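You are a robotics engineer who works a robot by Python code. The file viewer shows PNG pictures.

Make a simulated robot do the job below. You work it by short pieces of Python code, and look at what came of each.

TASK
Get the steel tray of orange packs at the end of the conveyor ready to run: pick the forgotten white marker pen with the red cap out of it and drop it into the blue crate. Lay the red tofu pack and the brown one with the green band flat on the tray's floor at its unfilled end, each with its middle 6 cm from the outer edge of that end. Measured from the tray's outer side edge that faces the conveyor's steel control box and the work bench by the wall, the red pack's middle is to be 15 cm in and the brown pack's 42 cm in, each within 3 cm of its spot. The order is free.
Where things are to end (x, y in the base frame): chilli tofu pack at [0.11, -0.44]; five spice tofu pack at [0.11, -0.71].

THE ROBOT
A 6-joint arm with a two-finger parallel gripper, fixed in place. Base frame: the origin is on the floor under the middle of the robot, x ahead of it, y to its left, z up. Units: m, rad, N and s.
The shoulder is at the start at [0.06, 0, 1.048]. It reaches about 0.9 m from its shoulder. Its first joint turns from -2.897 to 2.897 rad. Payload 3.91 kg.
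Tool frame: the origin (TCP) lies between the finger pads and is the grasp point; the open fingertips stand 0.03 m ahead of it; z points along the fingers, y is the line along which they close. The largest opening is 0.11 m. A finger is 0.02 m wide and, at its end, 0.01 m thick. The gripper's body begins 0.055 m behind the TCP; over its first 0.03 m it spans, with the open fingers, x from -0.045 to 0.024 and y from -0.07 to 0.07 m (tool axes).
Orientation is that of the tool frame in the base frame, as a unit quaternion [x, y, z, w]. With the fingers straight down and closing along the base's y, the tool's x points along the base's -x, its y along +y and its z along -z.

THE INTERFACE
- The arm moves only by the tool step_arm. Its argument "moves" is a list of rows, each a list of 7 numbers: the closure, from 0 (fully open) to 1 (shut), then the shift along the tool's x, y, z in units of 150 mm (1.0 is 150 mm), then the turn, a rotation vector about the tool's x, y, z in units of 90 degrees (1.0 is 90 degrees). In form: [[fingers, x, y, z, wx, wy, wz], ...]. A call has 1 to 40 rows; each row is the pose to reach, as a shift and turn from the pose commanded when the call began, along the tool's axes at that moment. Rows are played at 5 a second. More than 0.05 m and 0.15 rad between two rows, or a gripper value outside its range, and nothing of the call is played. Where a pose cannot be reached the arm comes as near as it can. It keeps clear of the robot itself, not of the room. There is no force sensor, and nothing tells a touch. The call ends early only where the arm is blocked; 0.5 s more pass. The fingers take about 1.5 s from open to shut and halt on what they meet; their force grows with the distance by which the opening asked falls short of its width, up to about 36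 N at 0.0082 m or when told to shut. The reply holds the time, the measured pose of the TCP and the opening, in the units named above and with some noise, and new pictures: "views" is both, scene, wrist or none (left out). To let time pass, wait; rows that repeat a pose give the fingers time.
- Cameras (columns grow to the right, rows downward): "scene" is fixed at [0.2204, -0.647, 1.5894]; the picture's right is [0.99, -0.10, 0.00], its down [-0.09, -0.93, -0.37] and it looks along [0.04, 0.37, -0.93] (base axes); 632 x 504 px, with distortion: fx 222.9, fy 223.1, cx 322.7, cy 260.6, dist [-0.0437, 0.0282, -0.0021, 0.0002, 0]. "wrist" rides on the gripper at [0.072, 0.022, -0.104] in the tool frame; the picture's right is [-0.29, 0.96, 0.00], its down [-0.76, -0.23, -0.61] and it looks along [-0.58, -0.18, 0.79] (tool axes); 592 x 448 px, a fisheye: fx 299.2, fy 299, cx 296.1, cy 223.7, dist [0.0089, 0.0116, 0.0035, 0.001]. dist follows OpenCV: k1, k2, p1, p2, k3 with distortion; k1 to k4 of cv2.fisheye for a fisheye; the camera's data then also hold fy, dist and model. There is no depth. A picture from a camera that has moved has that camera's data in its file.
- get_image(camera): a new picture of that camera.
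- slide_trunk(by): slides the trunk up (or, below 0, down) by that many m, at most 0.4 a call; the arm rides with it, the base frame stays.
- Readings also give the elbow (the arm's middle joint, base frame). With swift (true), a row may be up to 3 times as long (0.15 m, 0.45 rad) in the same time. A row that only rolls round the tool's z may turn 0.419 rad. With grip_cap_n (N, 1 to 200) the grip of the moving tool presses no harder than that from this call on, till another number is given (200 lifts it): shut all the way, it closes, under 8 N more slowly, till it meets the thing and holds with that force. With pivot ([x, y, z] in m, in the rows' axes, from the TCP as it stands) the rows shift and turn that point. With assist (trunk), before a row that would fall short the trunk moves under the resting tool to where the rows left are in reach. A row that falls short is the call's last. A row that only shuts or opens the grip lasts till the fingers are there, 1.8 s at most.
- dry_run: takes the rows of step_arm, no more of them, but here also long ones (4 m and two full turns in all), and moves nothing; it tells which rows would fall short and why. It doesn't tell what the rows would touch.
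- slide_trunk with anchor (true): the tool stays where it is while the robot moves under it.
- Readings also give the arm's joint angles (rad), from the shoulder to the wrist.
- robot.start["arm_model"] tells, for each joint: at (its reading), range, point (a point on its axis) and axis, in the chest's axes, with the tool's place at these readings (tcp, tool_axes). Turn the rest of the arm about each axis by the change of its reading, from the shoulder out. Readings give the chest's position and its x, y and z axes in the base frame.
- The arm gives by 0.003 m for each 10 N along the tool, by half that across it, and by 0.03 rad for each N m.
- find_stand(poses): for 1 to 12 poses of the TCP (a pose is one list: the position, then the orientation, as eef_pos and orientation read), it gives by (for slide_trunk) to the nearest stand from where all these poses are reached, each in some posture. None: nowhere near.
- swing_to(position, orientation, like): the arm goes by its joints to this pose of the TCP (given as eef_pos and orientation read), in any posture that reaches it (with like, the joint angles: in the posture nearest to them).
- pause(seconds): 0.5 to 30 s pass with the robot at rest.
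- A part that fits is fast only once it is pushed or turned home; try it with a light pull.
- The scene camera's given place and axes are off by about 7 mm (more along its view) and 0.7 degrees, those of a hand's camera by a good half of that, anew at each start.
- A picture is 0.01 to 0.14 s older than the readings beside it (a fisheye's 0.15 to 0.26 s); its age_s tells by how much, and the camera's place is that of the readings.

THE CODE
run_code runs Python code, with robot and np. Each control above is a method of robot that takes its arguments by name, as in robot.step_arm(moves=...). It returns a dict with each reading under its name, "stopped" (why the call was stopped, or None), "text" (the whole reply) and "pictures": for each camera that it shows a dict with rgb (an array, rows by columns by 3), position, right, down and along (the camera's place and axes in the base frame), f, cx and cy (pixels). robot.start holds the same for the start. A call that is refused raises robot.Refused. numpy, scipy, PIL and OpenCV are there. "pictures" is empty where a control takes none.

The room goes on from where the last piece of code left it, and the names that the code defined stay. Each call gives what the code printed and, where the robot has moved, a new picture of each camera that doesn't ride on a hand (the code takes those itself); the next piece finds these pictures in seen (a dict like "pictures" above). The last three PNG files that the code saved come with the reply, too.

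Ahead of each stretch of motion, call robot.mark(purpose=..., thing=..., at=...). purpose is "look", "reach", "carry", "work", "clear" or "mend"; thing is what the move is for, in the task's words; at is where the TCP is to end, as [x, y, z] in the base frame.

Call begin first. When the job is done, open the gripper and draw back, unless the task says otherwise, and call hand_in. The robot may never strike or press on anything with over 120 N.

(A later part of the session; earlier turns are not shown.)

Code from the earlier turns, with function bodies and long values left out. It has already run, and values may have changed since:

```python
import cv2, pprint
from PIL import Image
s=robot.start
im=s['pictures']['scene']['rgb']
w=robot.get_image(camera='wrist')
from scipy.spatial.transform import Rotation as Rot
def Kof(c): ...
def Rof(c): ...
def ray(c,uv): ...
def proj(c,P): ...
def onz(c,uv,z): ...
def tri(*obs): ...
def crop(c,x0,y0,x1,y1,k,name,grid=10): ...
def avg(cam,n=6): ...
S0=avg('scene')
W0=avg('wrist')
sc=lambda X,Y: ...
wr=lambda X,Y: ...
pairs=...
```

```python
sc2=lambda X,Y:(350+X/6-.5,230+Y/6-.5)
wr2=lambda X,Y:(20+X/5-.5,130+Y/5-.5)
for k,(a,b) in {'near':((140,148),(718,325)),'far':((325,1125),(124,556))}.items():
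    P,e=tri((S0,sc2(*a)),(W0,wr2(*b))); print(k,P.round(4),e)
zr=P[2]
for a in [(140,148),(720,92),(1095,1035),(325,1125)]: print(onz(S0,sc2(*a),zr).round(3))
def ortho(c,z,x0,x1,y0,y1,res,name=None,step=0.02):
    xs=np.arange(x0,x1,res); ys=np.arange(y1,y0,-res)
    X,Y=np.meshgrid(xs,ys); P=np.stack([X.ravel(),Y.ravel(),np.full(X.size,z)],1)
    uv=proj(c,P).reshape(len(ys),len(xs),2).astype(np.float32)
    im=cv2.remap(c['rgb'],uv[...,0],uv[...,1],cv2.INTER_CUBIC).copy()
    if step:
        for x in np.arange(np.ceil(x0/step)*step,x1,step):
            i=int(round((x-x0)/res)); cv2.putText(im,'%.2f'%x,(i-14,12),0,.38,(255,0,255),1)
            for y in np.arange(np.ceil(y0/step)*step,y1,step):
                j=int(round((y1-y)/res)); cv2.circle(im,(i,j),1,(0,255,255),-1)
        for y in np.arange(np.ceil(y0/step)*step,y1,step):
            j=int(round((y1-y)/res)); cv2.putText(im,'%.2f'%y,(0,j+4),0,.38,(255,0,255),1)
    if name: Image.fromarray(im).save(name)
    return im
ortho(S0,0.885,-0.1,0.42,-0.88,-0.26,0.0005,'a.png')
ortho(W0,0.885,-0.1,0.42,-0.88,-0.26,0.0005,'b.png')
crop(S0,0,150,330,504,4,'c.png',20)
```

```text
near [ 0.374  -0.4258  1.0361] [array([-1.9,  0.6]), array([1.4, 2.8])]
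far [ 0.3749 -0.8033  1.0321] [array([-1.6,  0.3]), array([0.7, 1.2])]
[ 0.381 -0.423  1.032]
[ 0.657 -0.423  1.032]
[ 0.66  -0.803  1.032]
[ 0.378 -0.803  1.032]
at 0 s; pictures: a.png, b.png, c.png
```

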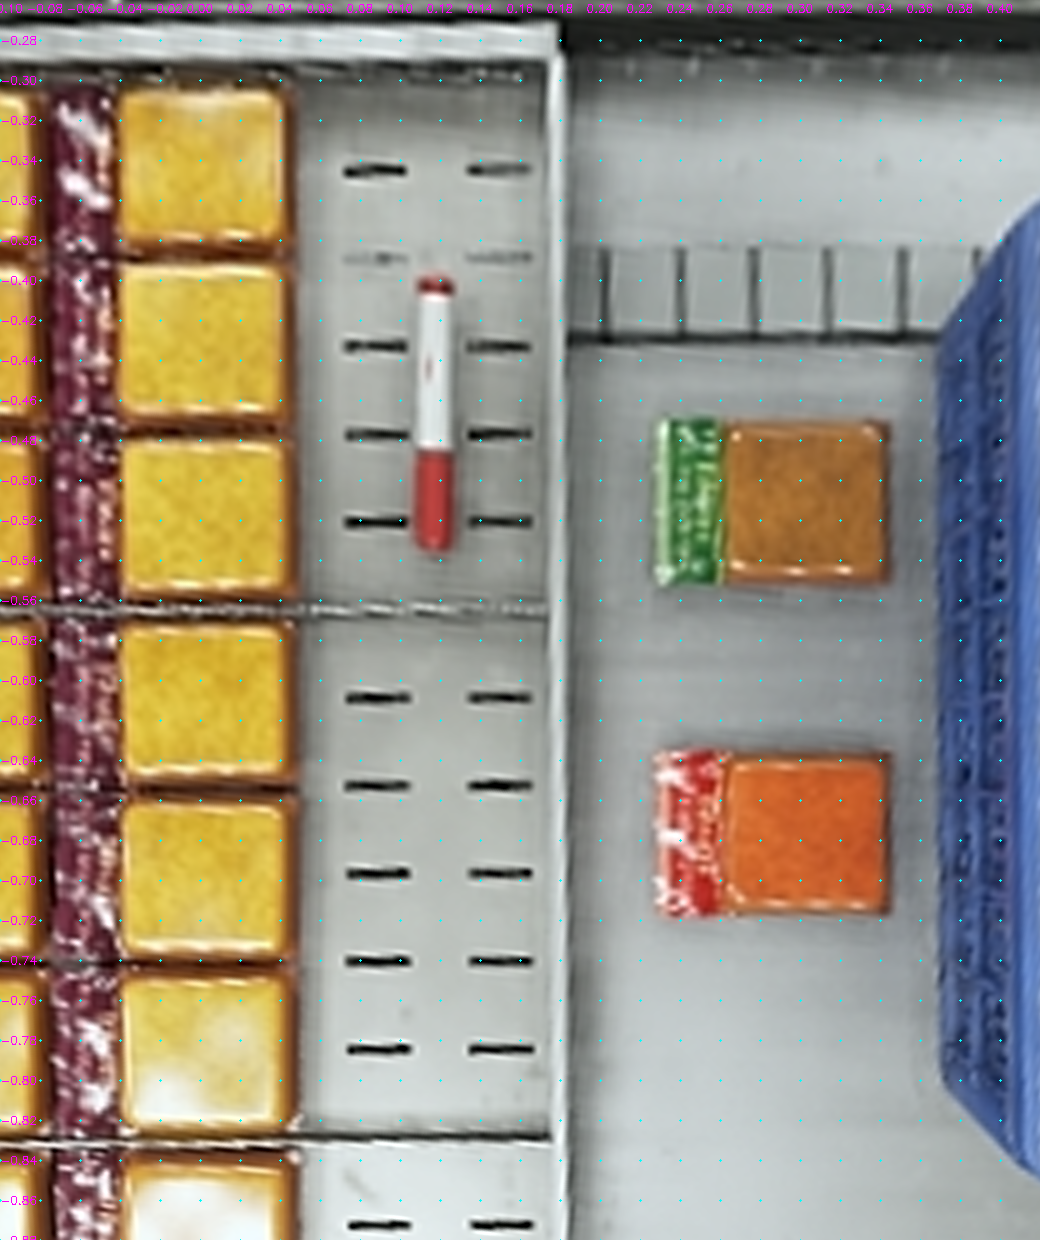

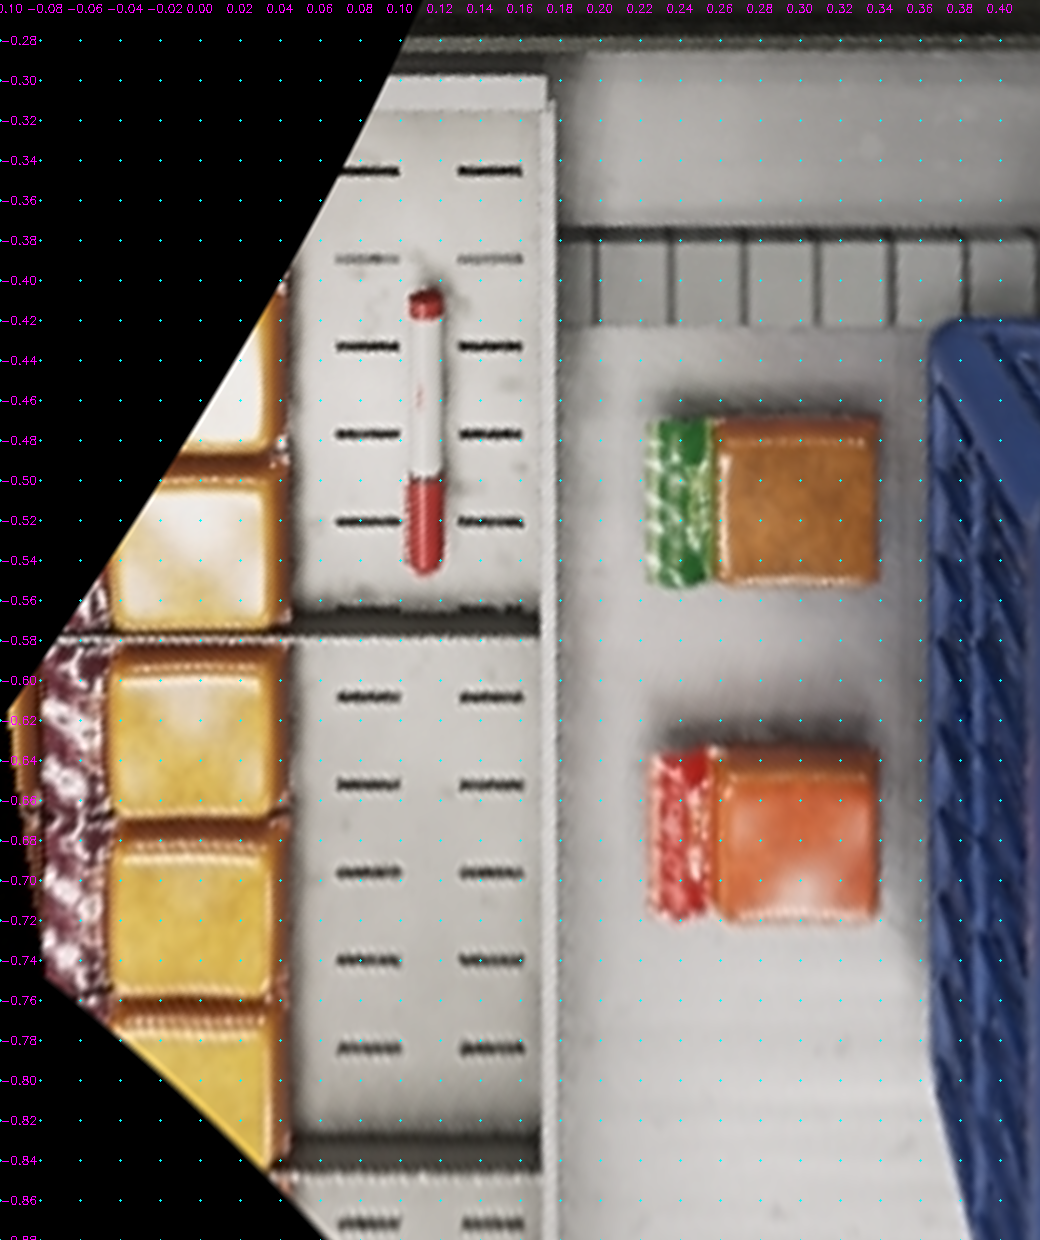

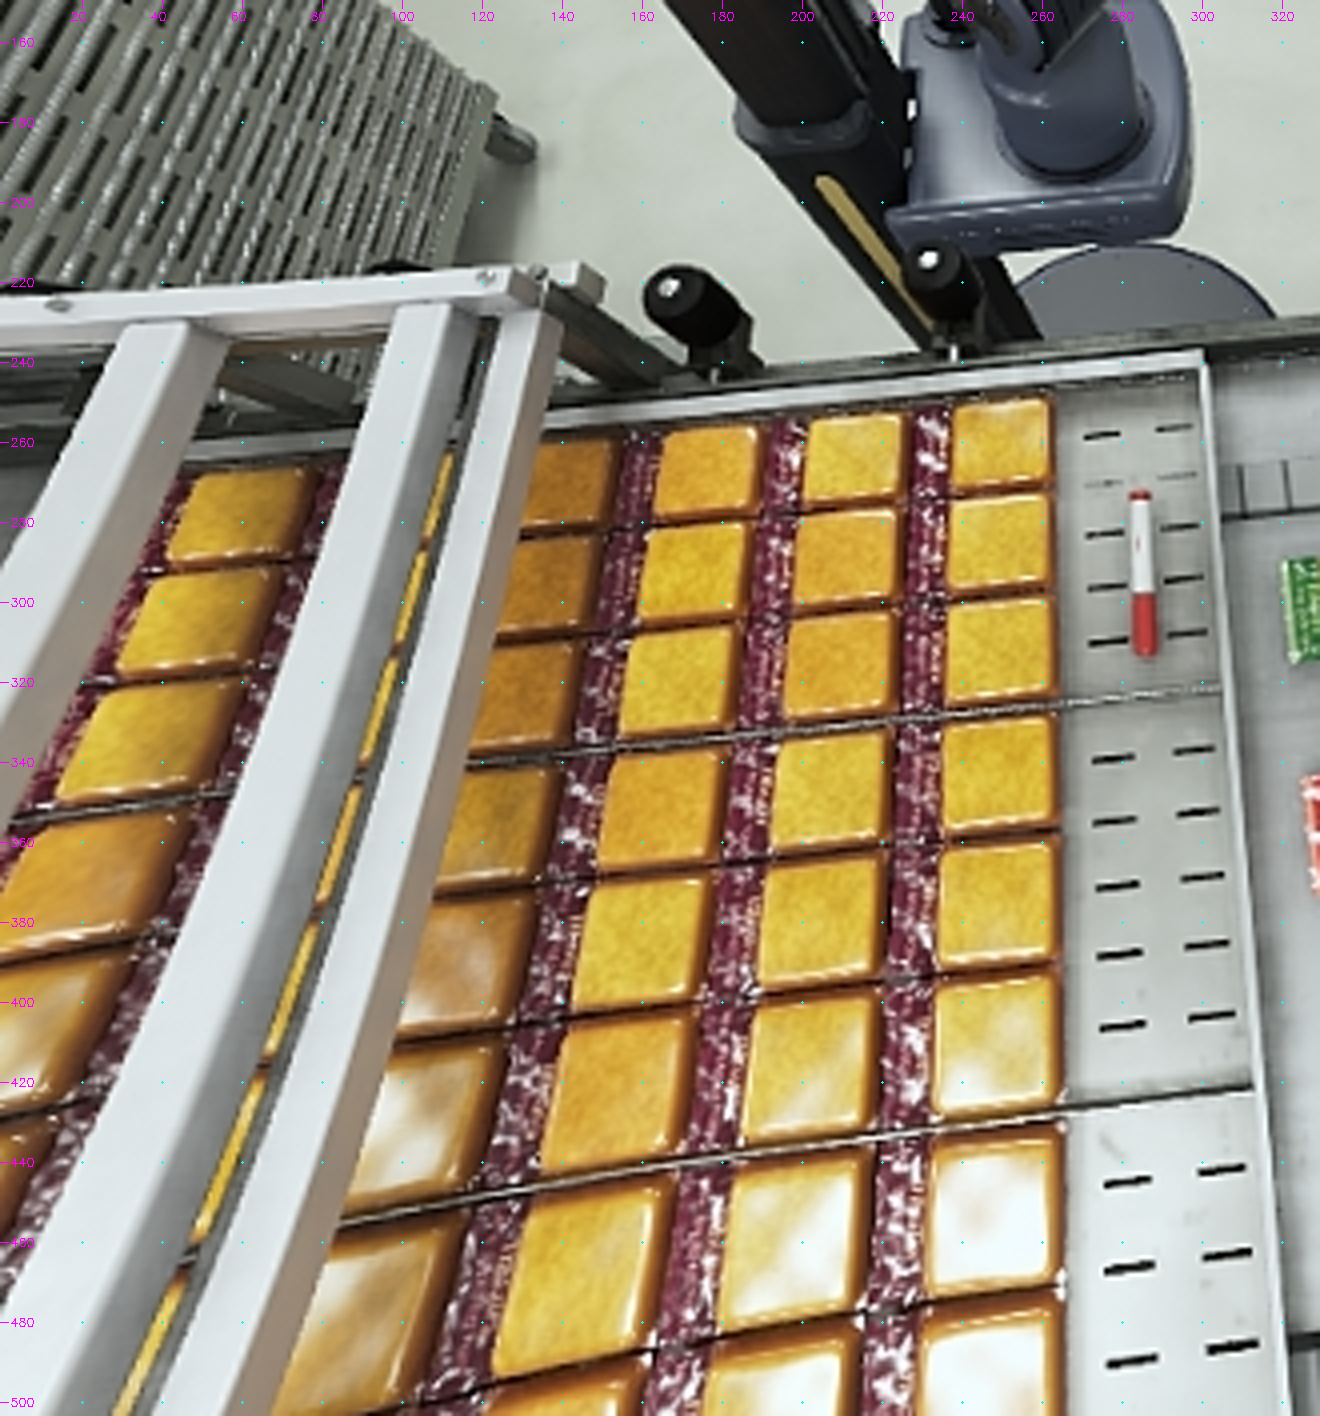

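```python
from scipy.spatial.transform import Slerp
am=s['arm_model']
def pose(yaw=0,pitch=0,roll=0):
    # yaw about base z; pitch>0: fingers lean toward tool -x (wrist toward the camera side); roll about the level tool x
    R0=Rot.from_quat([0,1,0,0])
    return Rot.from_euler('z',yaw,degrees=True)*Rot.from_euler('x',-roll,degrees=True)*Rot.from_euler('y',-pitch,degrees=True)*R0
print(pose(0,20,0).as_matrix().round(2)); print(pose(-90,0,0).as_matrix().round(2)); print(pose(0,0,5).as_matrix().round(2))
cs=[robot.get_image(camera='wrist') for _ in range(5)]
print(cs[0]['text'], cs[0]['taken'])
for c in cs: print(c['pictures']['wrist']['position'],c['pictures']['wrist']['along'])
for name,p,R in [('pen',[0.115,-0.47,0.918],pose(-90)),('crate',[0.5,-0.58,0.96],pose(-53,15)),('brown',[0.293,-0.51,0.905],pose(0,12)),
   ('red0',[0.293,-0.677,0.905],pose(0,0)),('red15',[0.29,-0.677,0.905],pose(0,15,0)),('red20',[0.29,-0.677,0.905],pose(0,20,0)),('red25',[0.285,-0.677,0.905],pose(0,25)),('red20r2',[0.29,-0.677,0.905],pose(0,20,2)),
   ('bt0',[0.12,-0.71,0.917],pose(0,12,0)),('bt3',[0.12,-0.71,0.917],pose(0,12,3)),('bt5',[0.12,-0.71,0.917],pose(0,12,5)),('bt70',[0.12,-0.70,0.917],pose(0,12,2)),('bt69',[0.12,-0.69,0.917],pose(0,12,0))]:
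    wpt=np.array(p)-R.apply([0,0,0.205])
    r=robot.find_stand(poses=[list(p)+list(R.as_quat())])
    print(name,wpt.round(3),round(np.hypot(wpt[0]-0.06,wpt[1]),4),r['text'])
```

```text
[[-0.94  0.    0.34]
 [ 0.    1.    0.  ]
 [-0.34  0.   -0.94]]
[[-0.  1.  0.]
 [ 1.  0.  0.]
 [ 0.  0. -1.]]
[[-1.    0.    0.  ]
 [ 0.    1.   -0.09]
 [-0.   -0.09 -1.  ]]
taken 
[ 0.2033 -0.1487  1.4248] [ 0.582  -0.1776 -0.7936]
[ 0.2033 -0.1487  1.4248] [ 0.582  -0.1776 -0.7936]
[ 0.2033 -0.1487  1.4248] [ 0.582  -0.1776 -0.7936]
[ 0.2033 -0.1487  1.4248] [ 0.582  -0.1776 -0.7936]
[ 0.2033 -0.1487  1.4248] [ 0.582  -0.1776 -0.7936]
pen [ 0.115 -0.47   1.123] 0.4732 by: 0.0
crate [ 0.468 -0.538  1.158] 0.675 by: None
brown [ 0.25  -0.51   1.106] 0.5444 by: 0.0
red0 [ 0.293 -0.677  1.11 ] 0.716 by: None
red15 [ 0.237 -0.677  1.103] 0.6997 by: None
red20 [ 0.22  -0.677  1.098] 0.6956 by: None
red25 [ 0.198 -0.677  1.091] 0.691 by: None
red20r2 [ 0.22  -0.67   1.098] 0.6891 by: None
bt0 [ 0.077 -0.71   1.118] 0.7102 by: None
bt3 [ 0.077 -0.7    1.117] 0.6997 by: None
bt5 [ 0.077 -0.693  1.117] 0.6927 by: None
bt70 [ 0.077 -0.693  1.117] 0.6932 by: None
bt69 [ 0.077 -0.69   1.118] 0.6902 by: None
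at 0 s; pictures: scene
```

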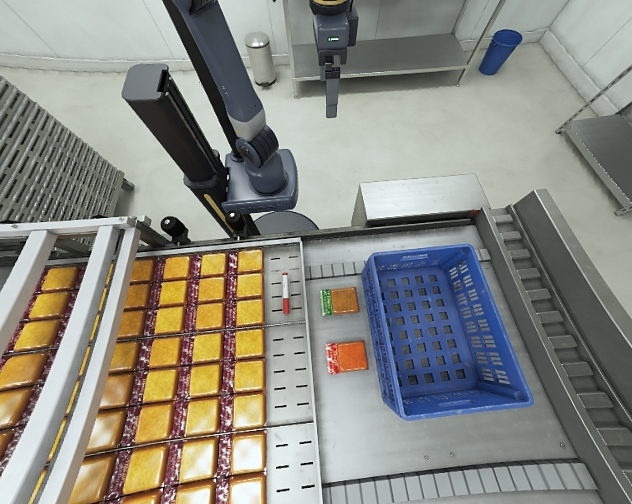

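```python
cmdP=np.array([0.2766,-0.1703,1.3215]); cmdR=Rot.from_quat([0,1,0,0])
def row(p,R,g,P0=None,R0=None):
    P0=cmdP if P0 is None else P0; R0=cmdR if R0 is None else R0
    return [float(g)]+list(map(float,R0.inv().apply(np.array(p)-P0)/0.15))+list(map(float,(R0.inv()*R).as_rotvec()/(np.pi/2)))
for y in np.arange(-0.62,-0.72,-0.01):
    p=[0.06,y,0.918];R=pose(0)
    print(round(y,3),robot.find_stand(poses=[list(p)+list(R.as_quat())])['text'], '|', robot.dry_run(moves=[row([0.1,-0.5,1.0],R,0),row(p,R,0)])['text'])
```

```text
-0.62 by: 0.0 | every row is in reach
-0.63 by: 0.0 | every row is in reach
-0.64 by: 0.0 | every row is in reach
-0.65 by: 0.0 | every row is in reach
-0.66 by: 0.1 | every row is in reach
-0.67 by: None | every row is in reach
-0.68 by: None | every row is in reach
-0.69 by: None | every row is in reach
-0.7 by: None | would fall short: row 2 (row 2: joint 3 at its end (1 is at the shoulder); short by 0.005 m and 0.0 rad; the last pose is in reach with the trunk moved by 0.05 m; with assist the robot looks for a place from which the rows are in reach)
-0.71 by: None | would fall short: row 2 (row 2: joint 3 at its end (1 is at the shoulder); short by 0.017 m and 0.0 rad; no clear posture reaches the last pose from here; it does with the tool turned by [-0.524, 0.0, 0.0] rad about the base axes; with assist the robot looks for a place from which the rows are in reach)
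at 0 s; pictures: scene
```

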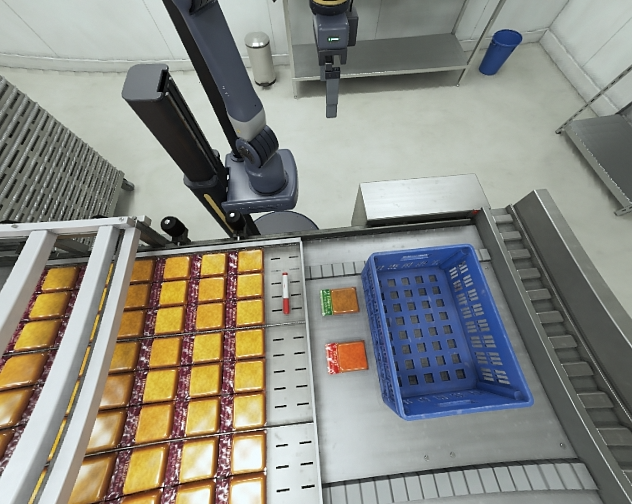

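```python
cmdG=0.0; log=[]
def plan(keys,vmax=0.04,wmax=0.13,acc=0.014,rad=0.05,vend=None):
    """keys: (p,R,g); corner-rounded path from the commanded pose, with eased speed"""
    K=[(cmdP.copy(),cmdR,cmdG)]+[(np.array(p,float),R,g) for p,R,g in keys]
    V=np.array([np.r_[p,(cmdR.inv()*R).as_rotvec(),g] for p,R,g in K])
    wt=vmax/wmax
    dist=lambda d:np.maximum(np.linalg.norm(d[...,:3],axis=-1),wt*np.linalg.norm(d[...,3:6],axis=-1))
    L=dist(np.diff(V,axis=0)); pts=[V[0]]
    for i in range(1,len(V)-1):
        r=rad[i-1] if np.ndim(rad) else rad
        a=V[i]+(V[i-1]-V[i])*min(r/L[i-1],0.5 if i>1 else 0.8); b=V[i]+(V[i+1]-V[i])*min(r/L[i],0.5 if i<len(V)-2 else 0.8)
        for t in np.linspace(0,1,21): pts.append((1-t)**2*a+2*t*(1-t)*V[i]+t*t*b)
    pts.append(V[-1]); pts=np.array(pts)
    S=np.r_[0,np.cumsum(dist(np.diff(pts,axis=0))+1e-9)]
    ss=np.linspace(0,S[-1],2001); sm=(ss[1:]+ss[:-1])/2
    v=np.minimum(vmax,np.minimum(np.sqrt(2*acc*sm),np.sqrt(2*(vend or acc)*(S[-1]-sm))))
    T=np.r_[0,np.cumsum(np.diff(ss)/v)]; n=max(1,int(np.ceil(T[-1])))
    sq=np.interp(np.arange(1,n+1)*T[-1]/n,T,ss)
    Q=np.stack([np.interp(sq,S,pts[:,j]) for j in range(7)],1)
    return [(q[:3],cmdR*Rot.from_rotvec(q[3:6]),float(np.clip(q[6],0,1))) for q in Q]
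def show(r):
    print({k:r.get(k) for k in ('stopped','clock','eef_pos','orientation','gripper_width','joint angles','chest position')})
    print('err mm',((np.array(r['eef_pos'])-cmdP)*1000).round(1),'deg',np.degrees((Rot.from_quat(r['orientation'])*cmdR.inv()).as_rotvec()).round(2))
def play(path,dry=True,**kw):
    global cmdP,cmdR,cmdG
    rows=[row(p,R,g) for p,R,g in path]
    if dry:
        t=robot.dry_run(moves=rows)['text']
        if 'every row' not in t: print('DRY',t); raise RuntimeError(t)
    r=robot.step_arm(moves=rows,**kw)
    cmdP,cmdR,cmdG=np.array(path[-1][0]),path[-1][1],path[-1][2]
    log.append(r); show(r)
    if r['stopped']: print(r['text'])
    return r
def save(c,name,k=2): Image.fromarray(c['rgb']).resize((c['rgb'].shape[1]*k,c['rgb'].shape[0]*k),Image.LANCZOS).save(name)
Rp=pose(-90)
path=plan([([0.113,-0.47,1.12],pose(-82),0.45),([0.113,-0.47,0.99],Rp,0.5)],rad=0.12)
print(len(path))
robot.mark(purpose='reach',thing='white marker pen with the red cap',at=[0.113,-0.47,0.918])
r=play(path)
W1=avg('wrist'); save(W1,'w.png'); print({a:b for a,b in W1.items() if a!='rgb'})
ortho(W1,0.885,-0.1,0.42,-0.88,-0.26,0.0005,'b.png');
```

```text
17
{'stopped': None, 'clock': 4.4, 'eef_pos': [0.1144, -0.4714, 0.9893], 'orientation': [0.706, 0.708, 0.001, 0.001], 'gripper_width': 0.0548, 'joint angles': [1.457, 0.602, 0.0, 1.405, 0.003, 1.131, 0.108], 'chest position': [-0.0002, -0.0008, 1.0478]}
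err mm [ 1.4 -1.4 -0.7] deg [ 0.   -0.16  0.16]
{'position': array([ 0.1347, -0.4006,  1.0961]), 'right': array([ 0.9582, -0.2861,  0.0049]), 'down': array([-0.2296, -0.7587,  0.6096]), 'along': array([-0.1707, -0.5852, -0.7927]), 'f': 299.2, 'cx': 296.1, 'cy': 223.7, 'fy': 299.0, 'dist': array([0.0089, 0.0116, 0.0035, 0.001 ]), 'model': 'fisheye', 'age_s': 0.22}
at 4 s; pictures: scene, w.png, b.png
```

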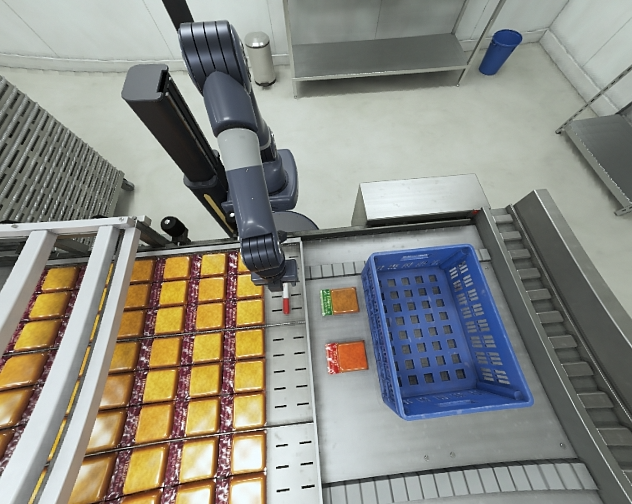

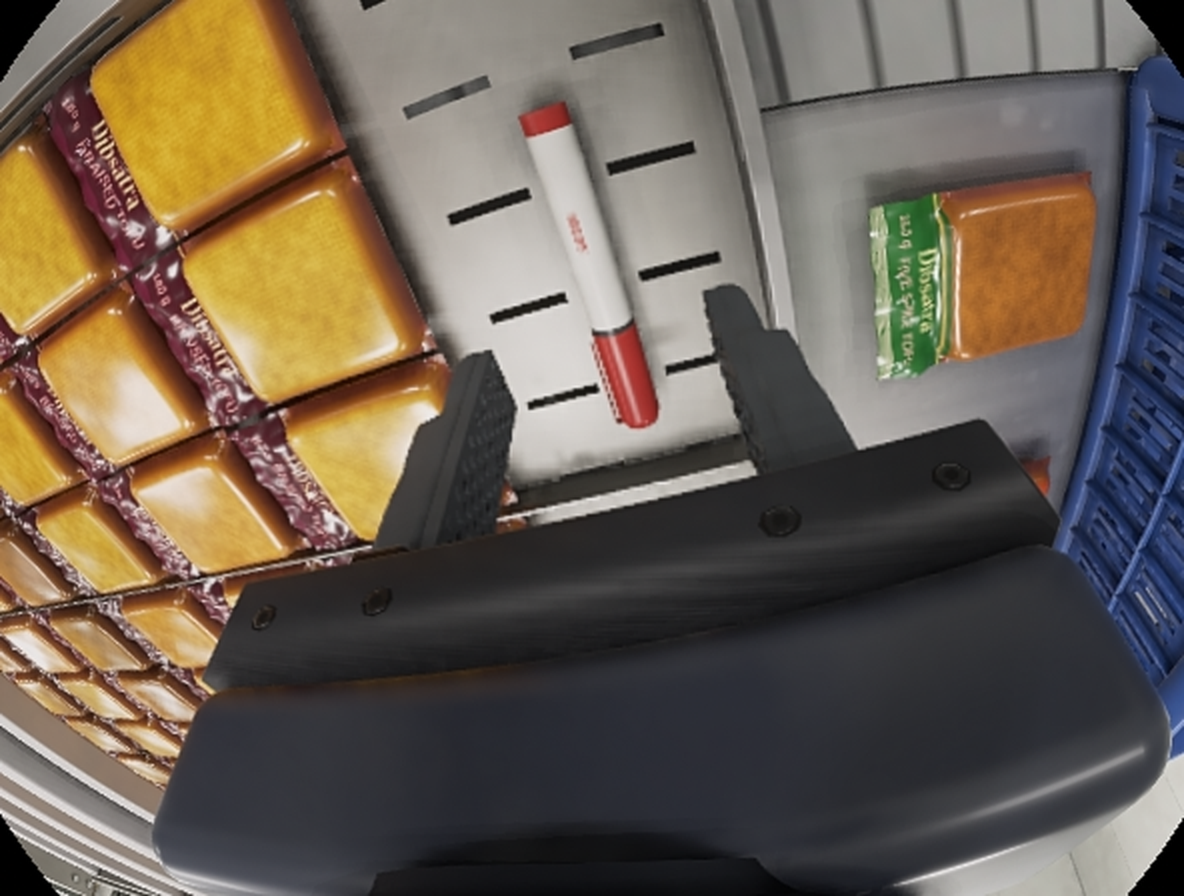

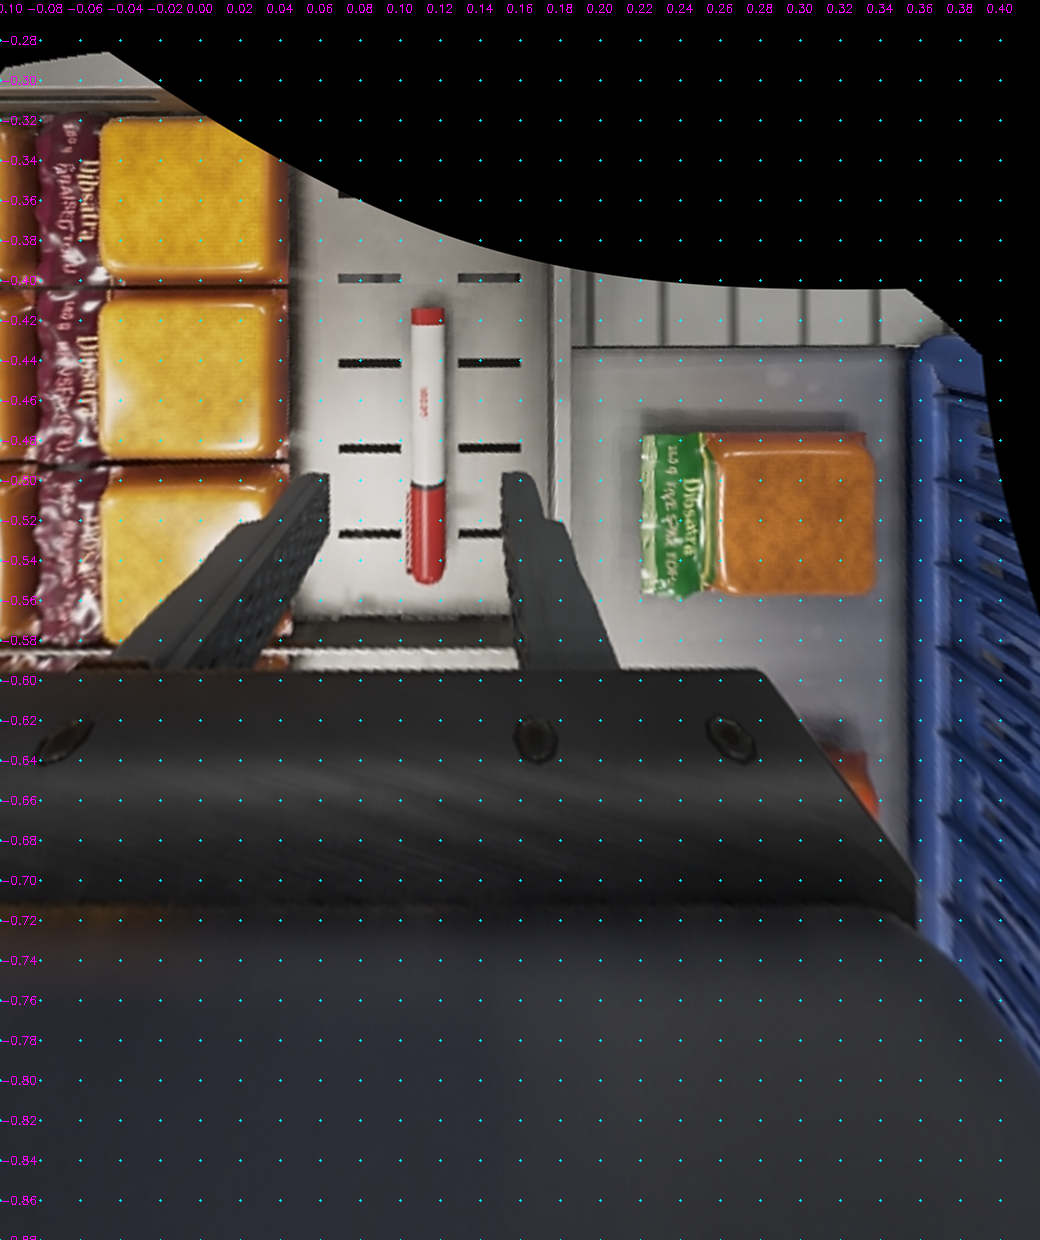

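```python
from scipy.optimize import least_squares
def slot_center(c,P,z=0.882,hw=0.021,hh=0.008,res=0.00025):
    P=np.array(P,float)
    for it in range(3):
        xs=np.arange(-hw,hw,res)+P[0]; ys=np.arange(-hh,hh,res)+P[1]
        X,Y=np.meshgrid(xs,ys); Q=np.stack([X.ravel(),Y.ravel(),np.full(X.size,z)],1)
        uv=proj(c,Q).reshape(len(ys),len(xs),2).astype(np.float32)
        if uv.min()<1 or uv[...,0].max()>c['rgb'].shape[1]-2 or uv[...,1].max()>c['rgb'].shape[0]-2: return None,None
        g=cv2.remap(c['rgb'].mean(2).astype(np.float32),uv[...,0],uv[...,1],cv2.INTER_LINEAR)
        bg=np.median(g); lo=np.percentile(g,2); wgt=np.clip((bg-g)/(bg-lo)-0.4,0,0.3)
        n,lab=cv2.connectedComponents((wgt>0).astype(np.uint8))
        k=1+np.argmax([wgt[lab==i].sum() for i in range(1,n)]); wgt=wgt*(lab==k)
        P=np.array([(wgt*X).sum()/wgt.sum(),(wgt*Y).sum()/wgt.sum(),z])
    m=wgt>0.1
    return proj(c,P),(P,X[m].max()-X[m].min(),Y[m].max()-Y[m].min())
slots={}
for ci,x in enumerate([0.0857,0.147]):
    for j in [0,1,2,3,4,6,7,8,9,10]: slots[(ci,j)]=np.array([x,-0.345-0.044*j,0.885])
views={'S0':S0,'W0':W0,'W1':W1}; obs=[]
def addslots(vn,dx=0,dy=0,js=None,z=0.885,skip=()):
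    c=views[vn]
    for k,P in slots.items():
        if (js is not None and k[1] not in js) or k in skip: continue
        uv,inf=slot_center(c,P+[dx,dy,0],z)
        if uv is None: continue
        ok=0.027<inf[1]<0.037 and inf[2]<0.008
        print(vn,k,uv.round(1),inf[0].round(4),round(inf[1],4),round(inf[2],4),ok)
        if ok: obs.append((vn,k,uv))
addslots('S0',0.002); addslots('W0',-0.002); addslots('W1',-0.002,-0.008,js=[1,2,3,4],skip=[(1,4)])
crop(W1,200,120,420,260,6,'a.png'); crop(W0,150,110,470,260,4,'b.png')
```

```text
S0 (0, 0) [275.  258.3] [ 0.0872 -0.3451  0.885 ] 0.0308 0.006 True
S0 (0, 1) [276.6 270.4] [ 0.0916 -0.3892  0.885 ] 0.0263 0.0068 False
S0 (0, 2) [276.2 282.9] [ 0.0892 -0.4328  0.885 ] 0.0303 0.0058 True
S0 (0, 3) [276.6 296.3] [ 0.0891 -0.4772  0.885 ] 0.0313 0.0047 True
S0 (0, 4) [276.9 310. ] [ 0.0888 -0.521   0.885 ] 0.0305 0.0052 True
S0 (0, 6) [277.5 339.3] [ 0.0877 -0.609   0.885 ] 0.0313 0.005 True
S0 (0, 7) [278.2 354.8] [ 0.0883 -0.6527  0.885 ] 0.031 0.0045 True
S0 (0, 8) [279.  371.1] [ 0.0891 -0.6967  0.885 ] 0.0308 0.0055 True
S0 (0, 9) [279.5 388.2] [ 0.089  -0.7406  0.885 ] 0.0318 0.0052 True
S0 (0, 10) [280.3 406.1] [ 0.0895 -0.7846  0.885 ] 0.0315 0.0048 True
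S0 (1, 0) [292.7 256.5] [ 0.1481 -0.3446  0.885 ] 0.0313 0.0052 True
S0 (1, 1) [295.6 268.4] [ 0.1552 -0.3888  0.885 ] 0.0305 0.006 True
S0 (1, 2) [294.7 281.3] [ 0.1499 -0.4332  0.885 ] 0.031 0.0047 True
S0 (1, 3) [294.6 294.4] [ 0.1469 -0.4768  0.885 ] 0.0315 0.0052 True
S0 (1, 4) [296.3 307.9] [ 0.1499 -0.5207  0.885 ] 0.0313 0.0053 True
S0 (1, 6) [298.1 337.1] [ 0.1498 -0.6086  0.885 ] 0.03 0.0047 True
S0 (1, 7) [299.1 352.6] [ 0.1499 -0.6526  0.885 ] 0.031 0.0052 True
S0 (1, 8) [300.5 368.8] [ 0.151  -0.6965  0.885 ] 0.031 0.0045 True
S0 (1, 9) [301.5 385.7] [ 0.151  -0.7405  0.885 ] 0.031 0.0042 True
S0 (1, 10) [302.5 403.5] [ 0.1504 -0.7844  0.885 ] 0.0323 0.0042 True
W0 (0, 1) [145.9  17. ] [ 0.0833 -0.3894  0.885 ] 0.031 0.0053 True
W0 (0, 2) [127.   28.4] [ 0.0841 -0.433   0.885 ] 0.031 0.0045 True
W0 (0, 3) [109.1  39.1] [ 0.0834 -0.4769  0.885 ] 0.0318 0.0045 True
W0 (0, 4) [93.  50.1] [ 0.0839 -0.5207  0.885 ] 0.0325 0.0045 True
W0 (0, 6) [64.5 70.6] [ 0.0836 -0.6084  0.885 ] 0.0305 0.0052 True
W0 (0, 7) [52.1 80.2] [ 0.0834 -0.6523  0.885 ] 0.0308 0.0052 True
W0 (0, 8) [41.  89.7] [ 0.0842 -0.6961  0.885 ] 0.032 0.0058 True
W0 (0, 9) [30.6 98.4] [ 0.0838 -0.74    0.885 ] 0.031 0.006 True
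W0 (0, 10) [ 21.2 107. ] [ 0.0845 -0.784   0.885 ] 0.0315 0.006 True
W0 (1, 0) [179.   36.2] [ 0.1448 -0.3453  0.885 ] 0.0318 0.0048 True
W0 (1, 1) [158.6  47. ] [ 0.146  -0.3893  0.885 ] 0.0328 0.0057 True
W0 (1, 2) [139.3  56.7] [ 0.1449 -0.433   0.885 ] 0.0315 0.0045 True
W0 (1, 3) [121.6  66.8] [ 0.1448 -0.4769  0.885 ] 0.0308 0.0047 True
W0 (1, 4) [105.4  76.7] [ 0.145  -0.5208  0.885 ] 0.0328 0.0052 True
W0 (1, 6) [77.  95.8] [ 0.1456 -0.6086  0.885 ] 0.0315 0.0055 True
W0 (1, 7) [ 64.6 104.7] [ 0.146  -0.6525  0.885 ] 0.0313 0.0052 True
W0 (1, 8) [ 53.  112.8] [ 0.1453 -0.6963  0.885 ] 0.0313 0.0052 True
W0 (1, 9) [ 42.7 120.9] [ 0.1457 -0.7401  0.885 ] 0.032 0.0058 True
W0 (1, 10) [ 33.2 128.6] [ 0.1459 -0.7841  0.885 ] 0.0318 0.0065 True
W1 (0, 1) [222.6  48. ] [ 0.0846 -0.3989  0.885 ] 0.0313 0.0045 True
W1 (0, 2) [243.9 102.8] [ 0.0847 -0.4414  0.885 ] 0.0313 0.0045 True
W1 (0, 3) [263.5 153.5] [ 0.0848 -0.484   0.885 ] 0.0308 0.0045 True
W1 (0, 4) [281.1 197.9] [ 0.085  -0.5267  0.885 ] 0.0313 0.0045 True
W1 (1, 2) [325.   78.4] [ 0.1444 -0.4413  0.885 ] 0.031 0.0045 True
W1 (1, 3) [339.7 132.5] [ 0.1448 -0.4838  0.885 ] 0.031 0.0045 True
at 4 s; pictures: a.png, b.png
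```

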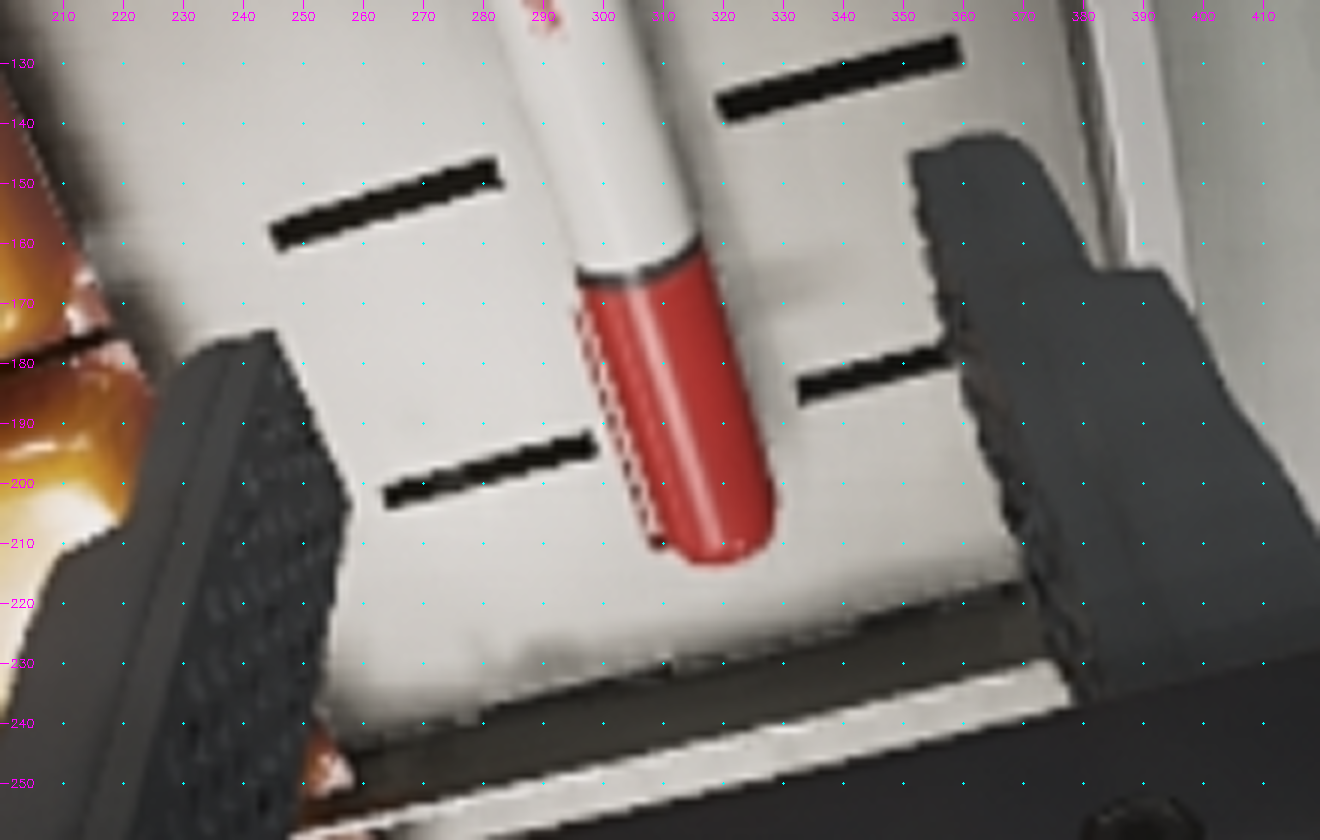

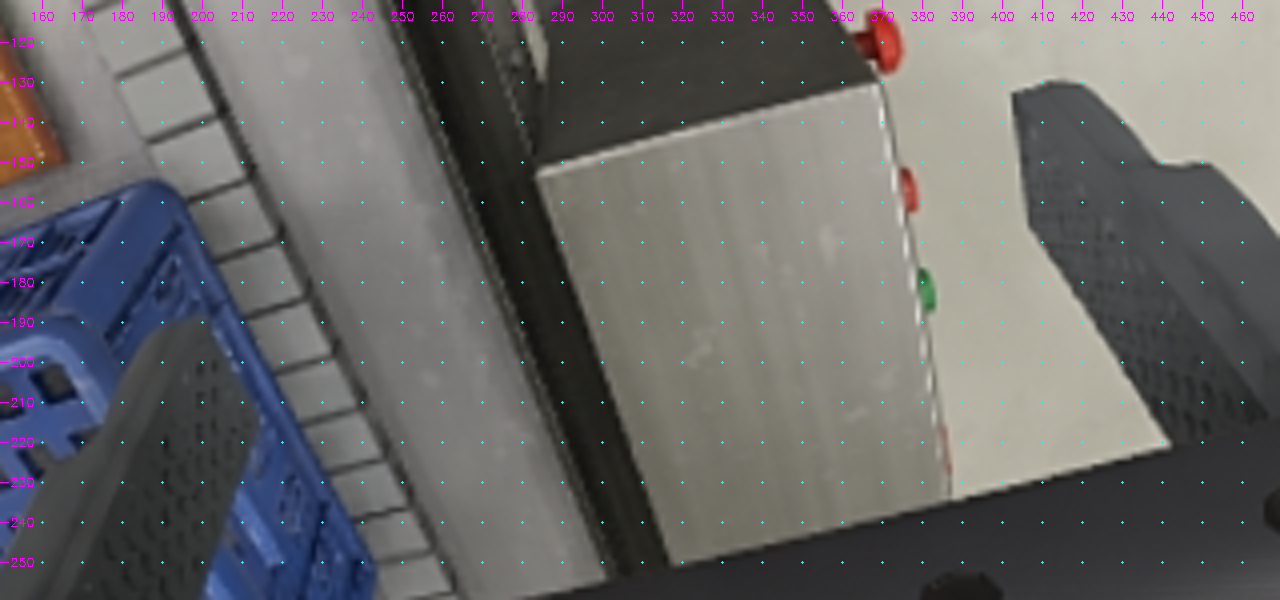

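```python
obs=[o for o in obs if not (o[0]=='S0' and o[1] in [(1,1),(1,3)])]
Rm_nom=Rot.from_quat([0,1,0,0]).inv().as_matrix()@Rof(W0)
# nominal mount from both readings
def toolpose(r): return np.array(r['eef_pos']),Rot.from_quat(r['orientation'])
for c,r_ in [(W0,s),(W1,log[0])]:
    p,R=toolpose(r_); print(R.inv().apply(c['position']-p).round(4),(R.inv().as_matrix()@Rof(c)).T.round(4))
Rm_nom=toolpose(s)[1].inv().as_matrix()@Rof(W0); tm_nom=np.array([0.072,0.022,-0.104])
def mk(c,p,R):
    d=dict(c); d['position']=np.array(p); M=R if isinstance(R,np.ndarray) else R.as_matrix(); d['right'],d['down'],d['along']=M.T; return d
def tool_of(c):
    R=Rof(c)@Rm_nom.T; return c['position']-R@tm_nom,Rot.from_matrix(R)
# per view: estimate of the tool pose = mean of the readings
def meanpose(lst):
    return np.mean([p for p,R in lst],0),Rot.concatenate([R for p,R in lst]).mean()
tp={'W0':meanpose([toolpose(s),tool_of(W0)]),'W1':meanpose([toolpose(log[0]),tool_of(W1),(cmdP,cmdR)])}
for k,(p,R) in tp.items(): print(k,p,R.as_quat())
fobs=[(0.11,1,1,(402.5,132.5)),(0.11,1,-1,(406.5,166.5)),(0.11,-1,1,(200.5,188.5)),(0.11,-1,-1,(214.5,216)),(0.055,1,1,(351,145)),(0.055,-1,1,(245,174.5)),(0.055,-1,-1,(258,203))]
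wr0=lambda X,Y:(50+X/7-.5,Y/7-.5)
extra={'br_c1':[('S0',sc(846,496)),('W0',wr0(820,1055)),('W1',(545,86))],'gr_c1':[('S0',sc(562,517)),('W0',wr0(642,708)),('W1',(434,104))],'gr_c2':[('S0',sc(580,730)),('W0',wr0(435,818)),('W1',(439,190))]}
def BA(verbose=True):
    wn=[k for k in views if k[0]=='W']; en=list(extra)
    def unpack(x):
        Rm=Rm_nom@Rot.from_rotvec(x[3:6]).as_matrix(); tm=tm_nom+x[0:3]
        C={}
        for k in views:
            if k[0]=='S': C[k]=mk(S0,S0['position']+x[6:9],Rot.from_rotvec(x[9:12]).as_matrix()@Rof(S0))
        T={}
        for i,k in enumerate(wn):
            d=x[22+6*i:28+6*i]; p=tp[k][0]+d[:3]; R=Rot.from_rotvec(d[3:])*tp[k][1]; T[k]=(p,R)
            C[k]=mk(views[k],p+R.apply(tm),R.as_matrix()@Rm)
        g=x[12:18]
        def sp(k):
            v=np.array([(k[0]-.5)*g[3],-k[1]*g[4],0]); return g[:3]+Rot.from_euler('z',g[5]).apply(v)
        E={k:x[22+6*len(wn)+3*i:][:3] for i,k in enumerate(en)}
        return C,T,sp,E,mk(W0,tm,Rm)
    def f(x):
        C,T,sp,E,Ct=unpack(x); r=[x[0:3]/0.0025,x[3:6]/0.0045,x[6:9]/0.005,x[9:12]/0.008,[(x[18]-0.01)/0.001,x[19]/0.0007,(x[20]-0.03)/0.001,x[21]/0.0007]]
        for i in range(len(wn)): d=x[22+6*i:28+6*i]; r+=[d[:3]/0.0008,d[3:]/0.002]
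        for vn,k,uv in obs: r.append((proj(C[vn],sp(k))-uv)/0.3)
        for k in en:
            for vn,uv in extra[k]: r.append((proj(C[vn],E[k])-uv)/1.0)
        for w_,sy,sx,uv in fobs: r.append((proj(Ct,[sx*x[18]+x[21],sy*(w_/2+x[19]),x[20]])-uv)/0.8)
        return np.concatenate(r)
    x0=np.r_[np.zeros(12),0.115,-0.345,0.882,0.061,0.044,0,0.01,0,0.03,0,np.zeros(6*len(wn)),np.concatenate([tri(*[(views[v],uv) for v,uv in extra[k]])[0] for k in en])]
    o=least_squares(f,x0,x_scale=0.001,loss='soft_l1'); x=o.x
    sd=np.sqrt(np.diag(np.linalg.inv(o.jac.T@o.jac)))
    C,T,sp,E,Ct=unpack(x)
    if verbose:
        print('cost',o.cost,len(o.fun)); print('mount',(x[:6]*1000).round(1),(sd[:6]*1000).round(1)); print('scene',(x[6:12]*1000).round(1))
        print('grid',x[12:18].round(4),(sd[12:18]*1000).round(1)); print('finger',x[18:22].round(4))
        for i,k in enumerate(wn): print(k,(x[22+6*i:28+6*i]*1000).round(1))
        for k in en: print(k,E[k].round(4))
        print([ (proj(Ct,[sx*x[18]+x[21],sy*(w_/2+x[19]),x[20]])-uv).round(1) for w_,sy,sx,uv in fobs])
    return C,T,sp,E,Ct
C,T,sp,E,Ct=BA()
```

```text
[ 0.0736  0.0212 -0.1039] [[-0.2885  0.9575  0.0011]
 [-0.76   -0.2284 -0.6085]
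 [-0.5824 -0.1764  0.7936]]
[ 0.0707  0.0208 -0.1067] [[-0.2888  0.9574 -0.0022]
 [-0.7581 -0.2301 -0.6102]
 [-0.5847 -0.1746  0.7922]]
W0 [ 0.27607793 -0.17042198  1.32085   ] [ 9.99999500e-04  9.99999500e-01  1.18255191e-19 -7.68426356e-18]
W1 [ 0.11361048 -0.47145817  0.99050262] [7.06472019e-01 7.07739503e-01 5.91998415e-04 1.31617607e-03]
cost 13.603005881842067 144
mount [-0.1 -3.4 -3.7  2.7 -0.9  3.4] [1.2 0.5 1.8 3.2 3.  2.5]
scene [-2.2 -8.3  3.9 -5.5  6.6 -3.2]
grid [ 1.108e-01 -3.516e-01  8.759e-01  6.290e-02  4.480e-02 -6.000e-04] [0.9 1.  2.7 0.4 0.2 3.4]
finger [0.0097 0.0006 0.0305 0.0004]
W0 [-0.2 -0.1 -0.1  0.2  0.4  0.3]
W1 [ 0.3  0.2 -0.   0.1 -0.1 -0.3]
br_c1 [ 0.3419 -0.48    0.8732]
gr_c1 [ 0.2224 -0.4792  0.8763]
gr_c2 [ 0.2222 -0.5632  0.8752]
[array([0.1, 0.6]), array([ 0.3, -0.1]), array([-0.6, -0.3]), array([ 0.3, -0.5]), array([-0.6,  0.4]), array([ 0. , -0.3]), array([0.2, 0.7])]
at 4 s; pictures: none, as the robot has not moved
```

```python
for nm,o in {'pen_end':[('S0',sc(281,380)),('W1',(270.5,55))],'cap_start':[('S0',sc(288,587)),('W0',wr0(398,404)),('W1',(306,164))],
  'traycorner':[('S0',sc(405,98)),('W0',wr0(1112,283))]}.items():
    print(nm,tri(*[(C[v],uv) for v,uv in o]))
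for uv in [(270.5,55),(305.5,162),(317,208)]: print(onz(C['W1'],uv,0.885).round(4))
a=ortho(C['W1'],0.876,0.0,0.38,-0.60,-0.38,0.0003,'a.png')
a=ortho(C['S0'],0.876,0.0,0.42,-0.86,-0.26,0.0005,'b.png')
```

```text
pen_end (array([ 0.11234565, -0.41184679,  0.89439725]), [array([-0.2,  0. ]), array([ 0.9, -0.4])])
cap_start (array([ 0.11107535, -0.4978539 ,  0.89199959]), [array([-0.1, -0. ]), array([0.2, 0. ]), array([0.3, 0.5])])
traycorner (array([ 0.17362663, -0.29450067,  0.90813773]), [array([-0.1,  0. ]), array([0.1, 0.1])])
[ 0.1107 -0.4125  0.885 ]
[ 0.1103 -0.4989  0.885 ]
[ 0.1078 -0.544   0.885 ]
at 4 s; pictures: a.png, b.png
```

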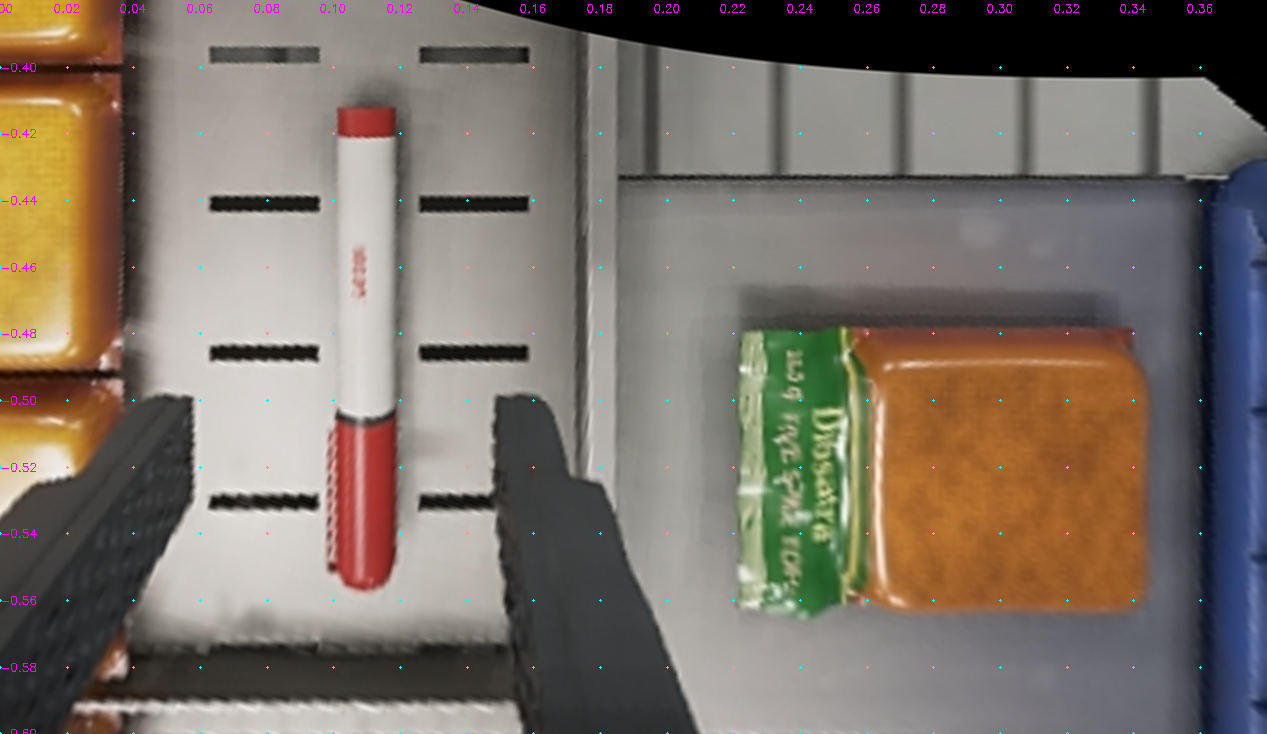

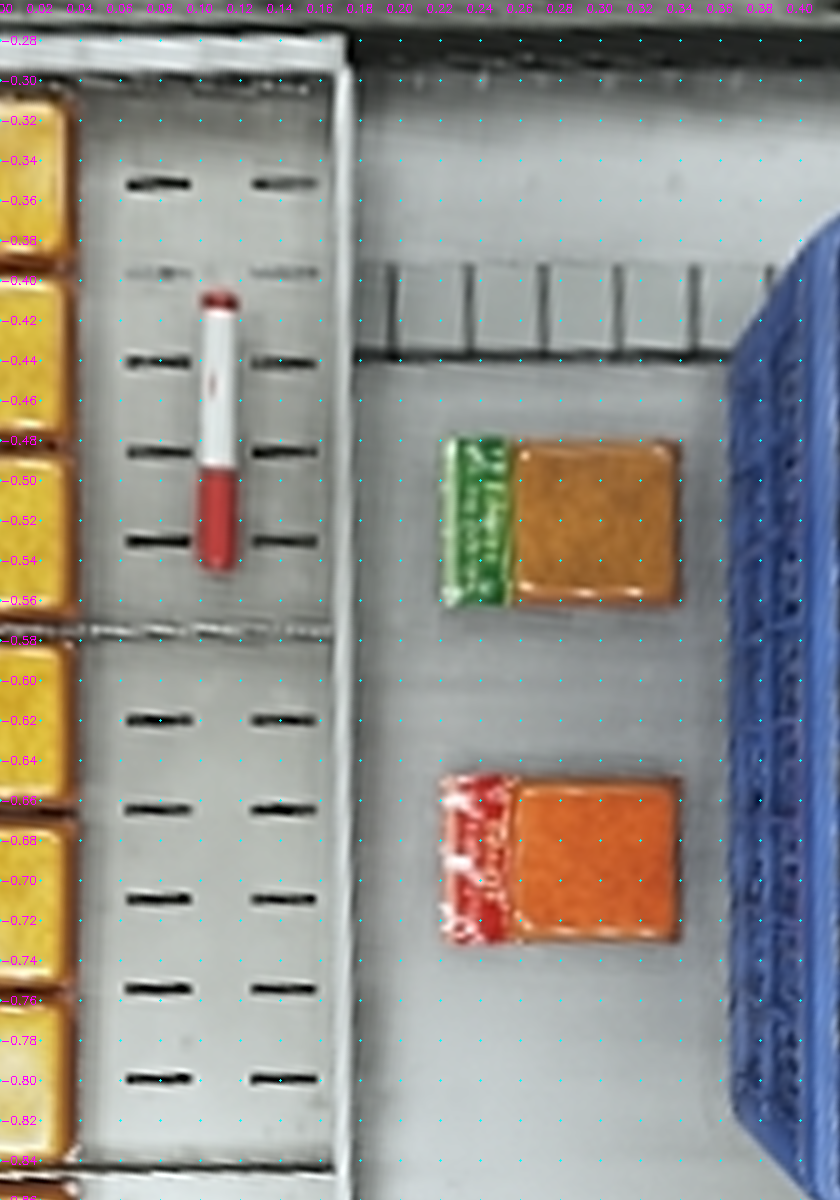

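```python
r=play(plan([([0.110,-0.479,0.95],Rp,0.55),([0.110,-0.479,0.9105],Rp,0.6)],vend=0.008))
W2=avg('wrist'); save(W2,'w.png')
views['W2']=W2; tp['W2']=meanpose([toolpose(r),tool_of(W2)]); print(tp['W2'][0],tp['W2'][1].as_quat())
def cal(c,pR):
    p,R=pR; return mk(c,p+R.apply(Ct['position']),R.as_matrix()@Rof(Ct))
c2=cal(W2,tp['W2'])
ortho(c2,0.876,0.0,0.38,-0.60,-0.38,0.0003,'a.png');
```

```text
{'stopped': None, 'clock': 6.1, 'eef_pos': [0.1107, -0.4793, 0.9112], 'orientation': [0.706, 0.708, 0.003, 0.001], 'gripper_width': 0.0446, 'joint angles': [1.468, 0.744, 0.0, 1.447, 0.005, 0.951, 0.096], 'chest position': [-0.0002, -0.0009, 1.0478]}
err mm [ 0.7 -0.3  0.7] deg [ 0.16 -0.32  0.16]
[ 0.11036243 -0.47884413  0.91209144] [0.70595655 0.70824835 0.0029476  0.000961  ]
at 6 s; pictures: scene, w.png, a.png
```

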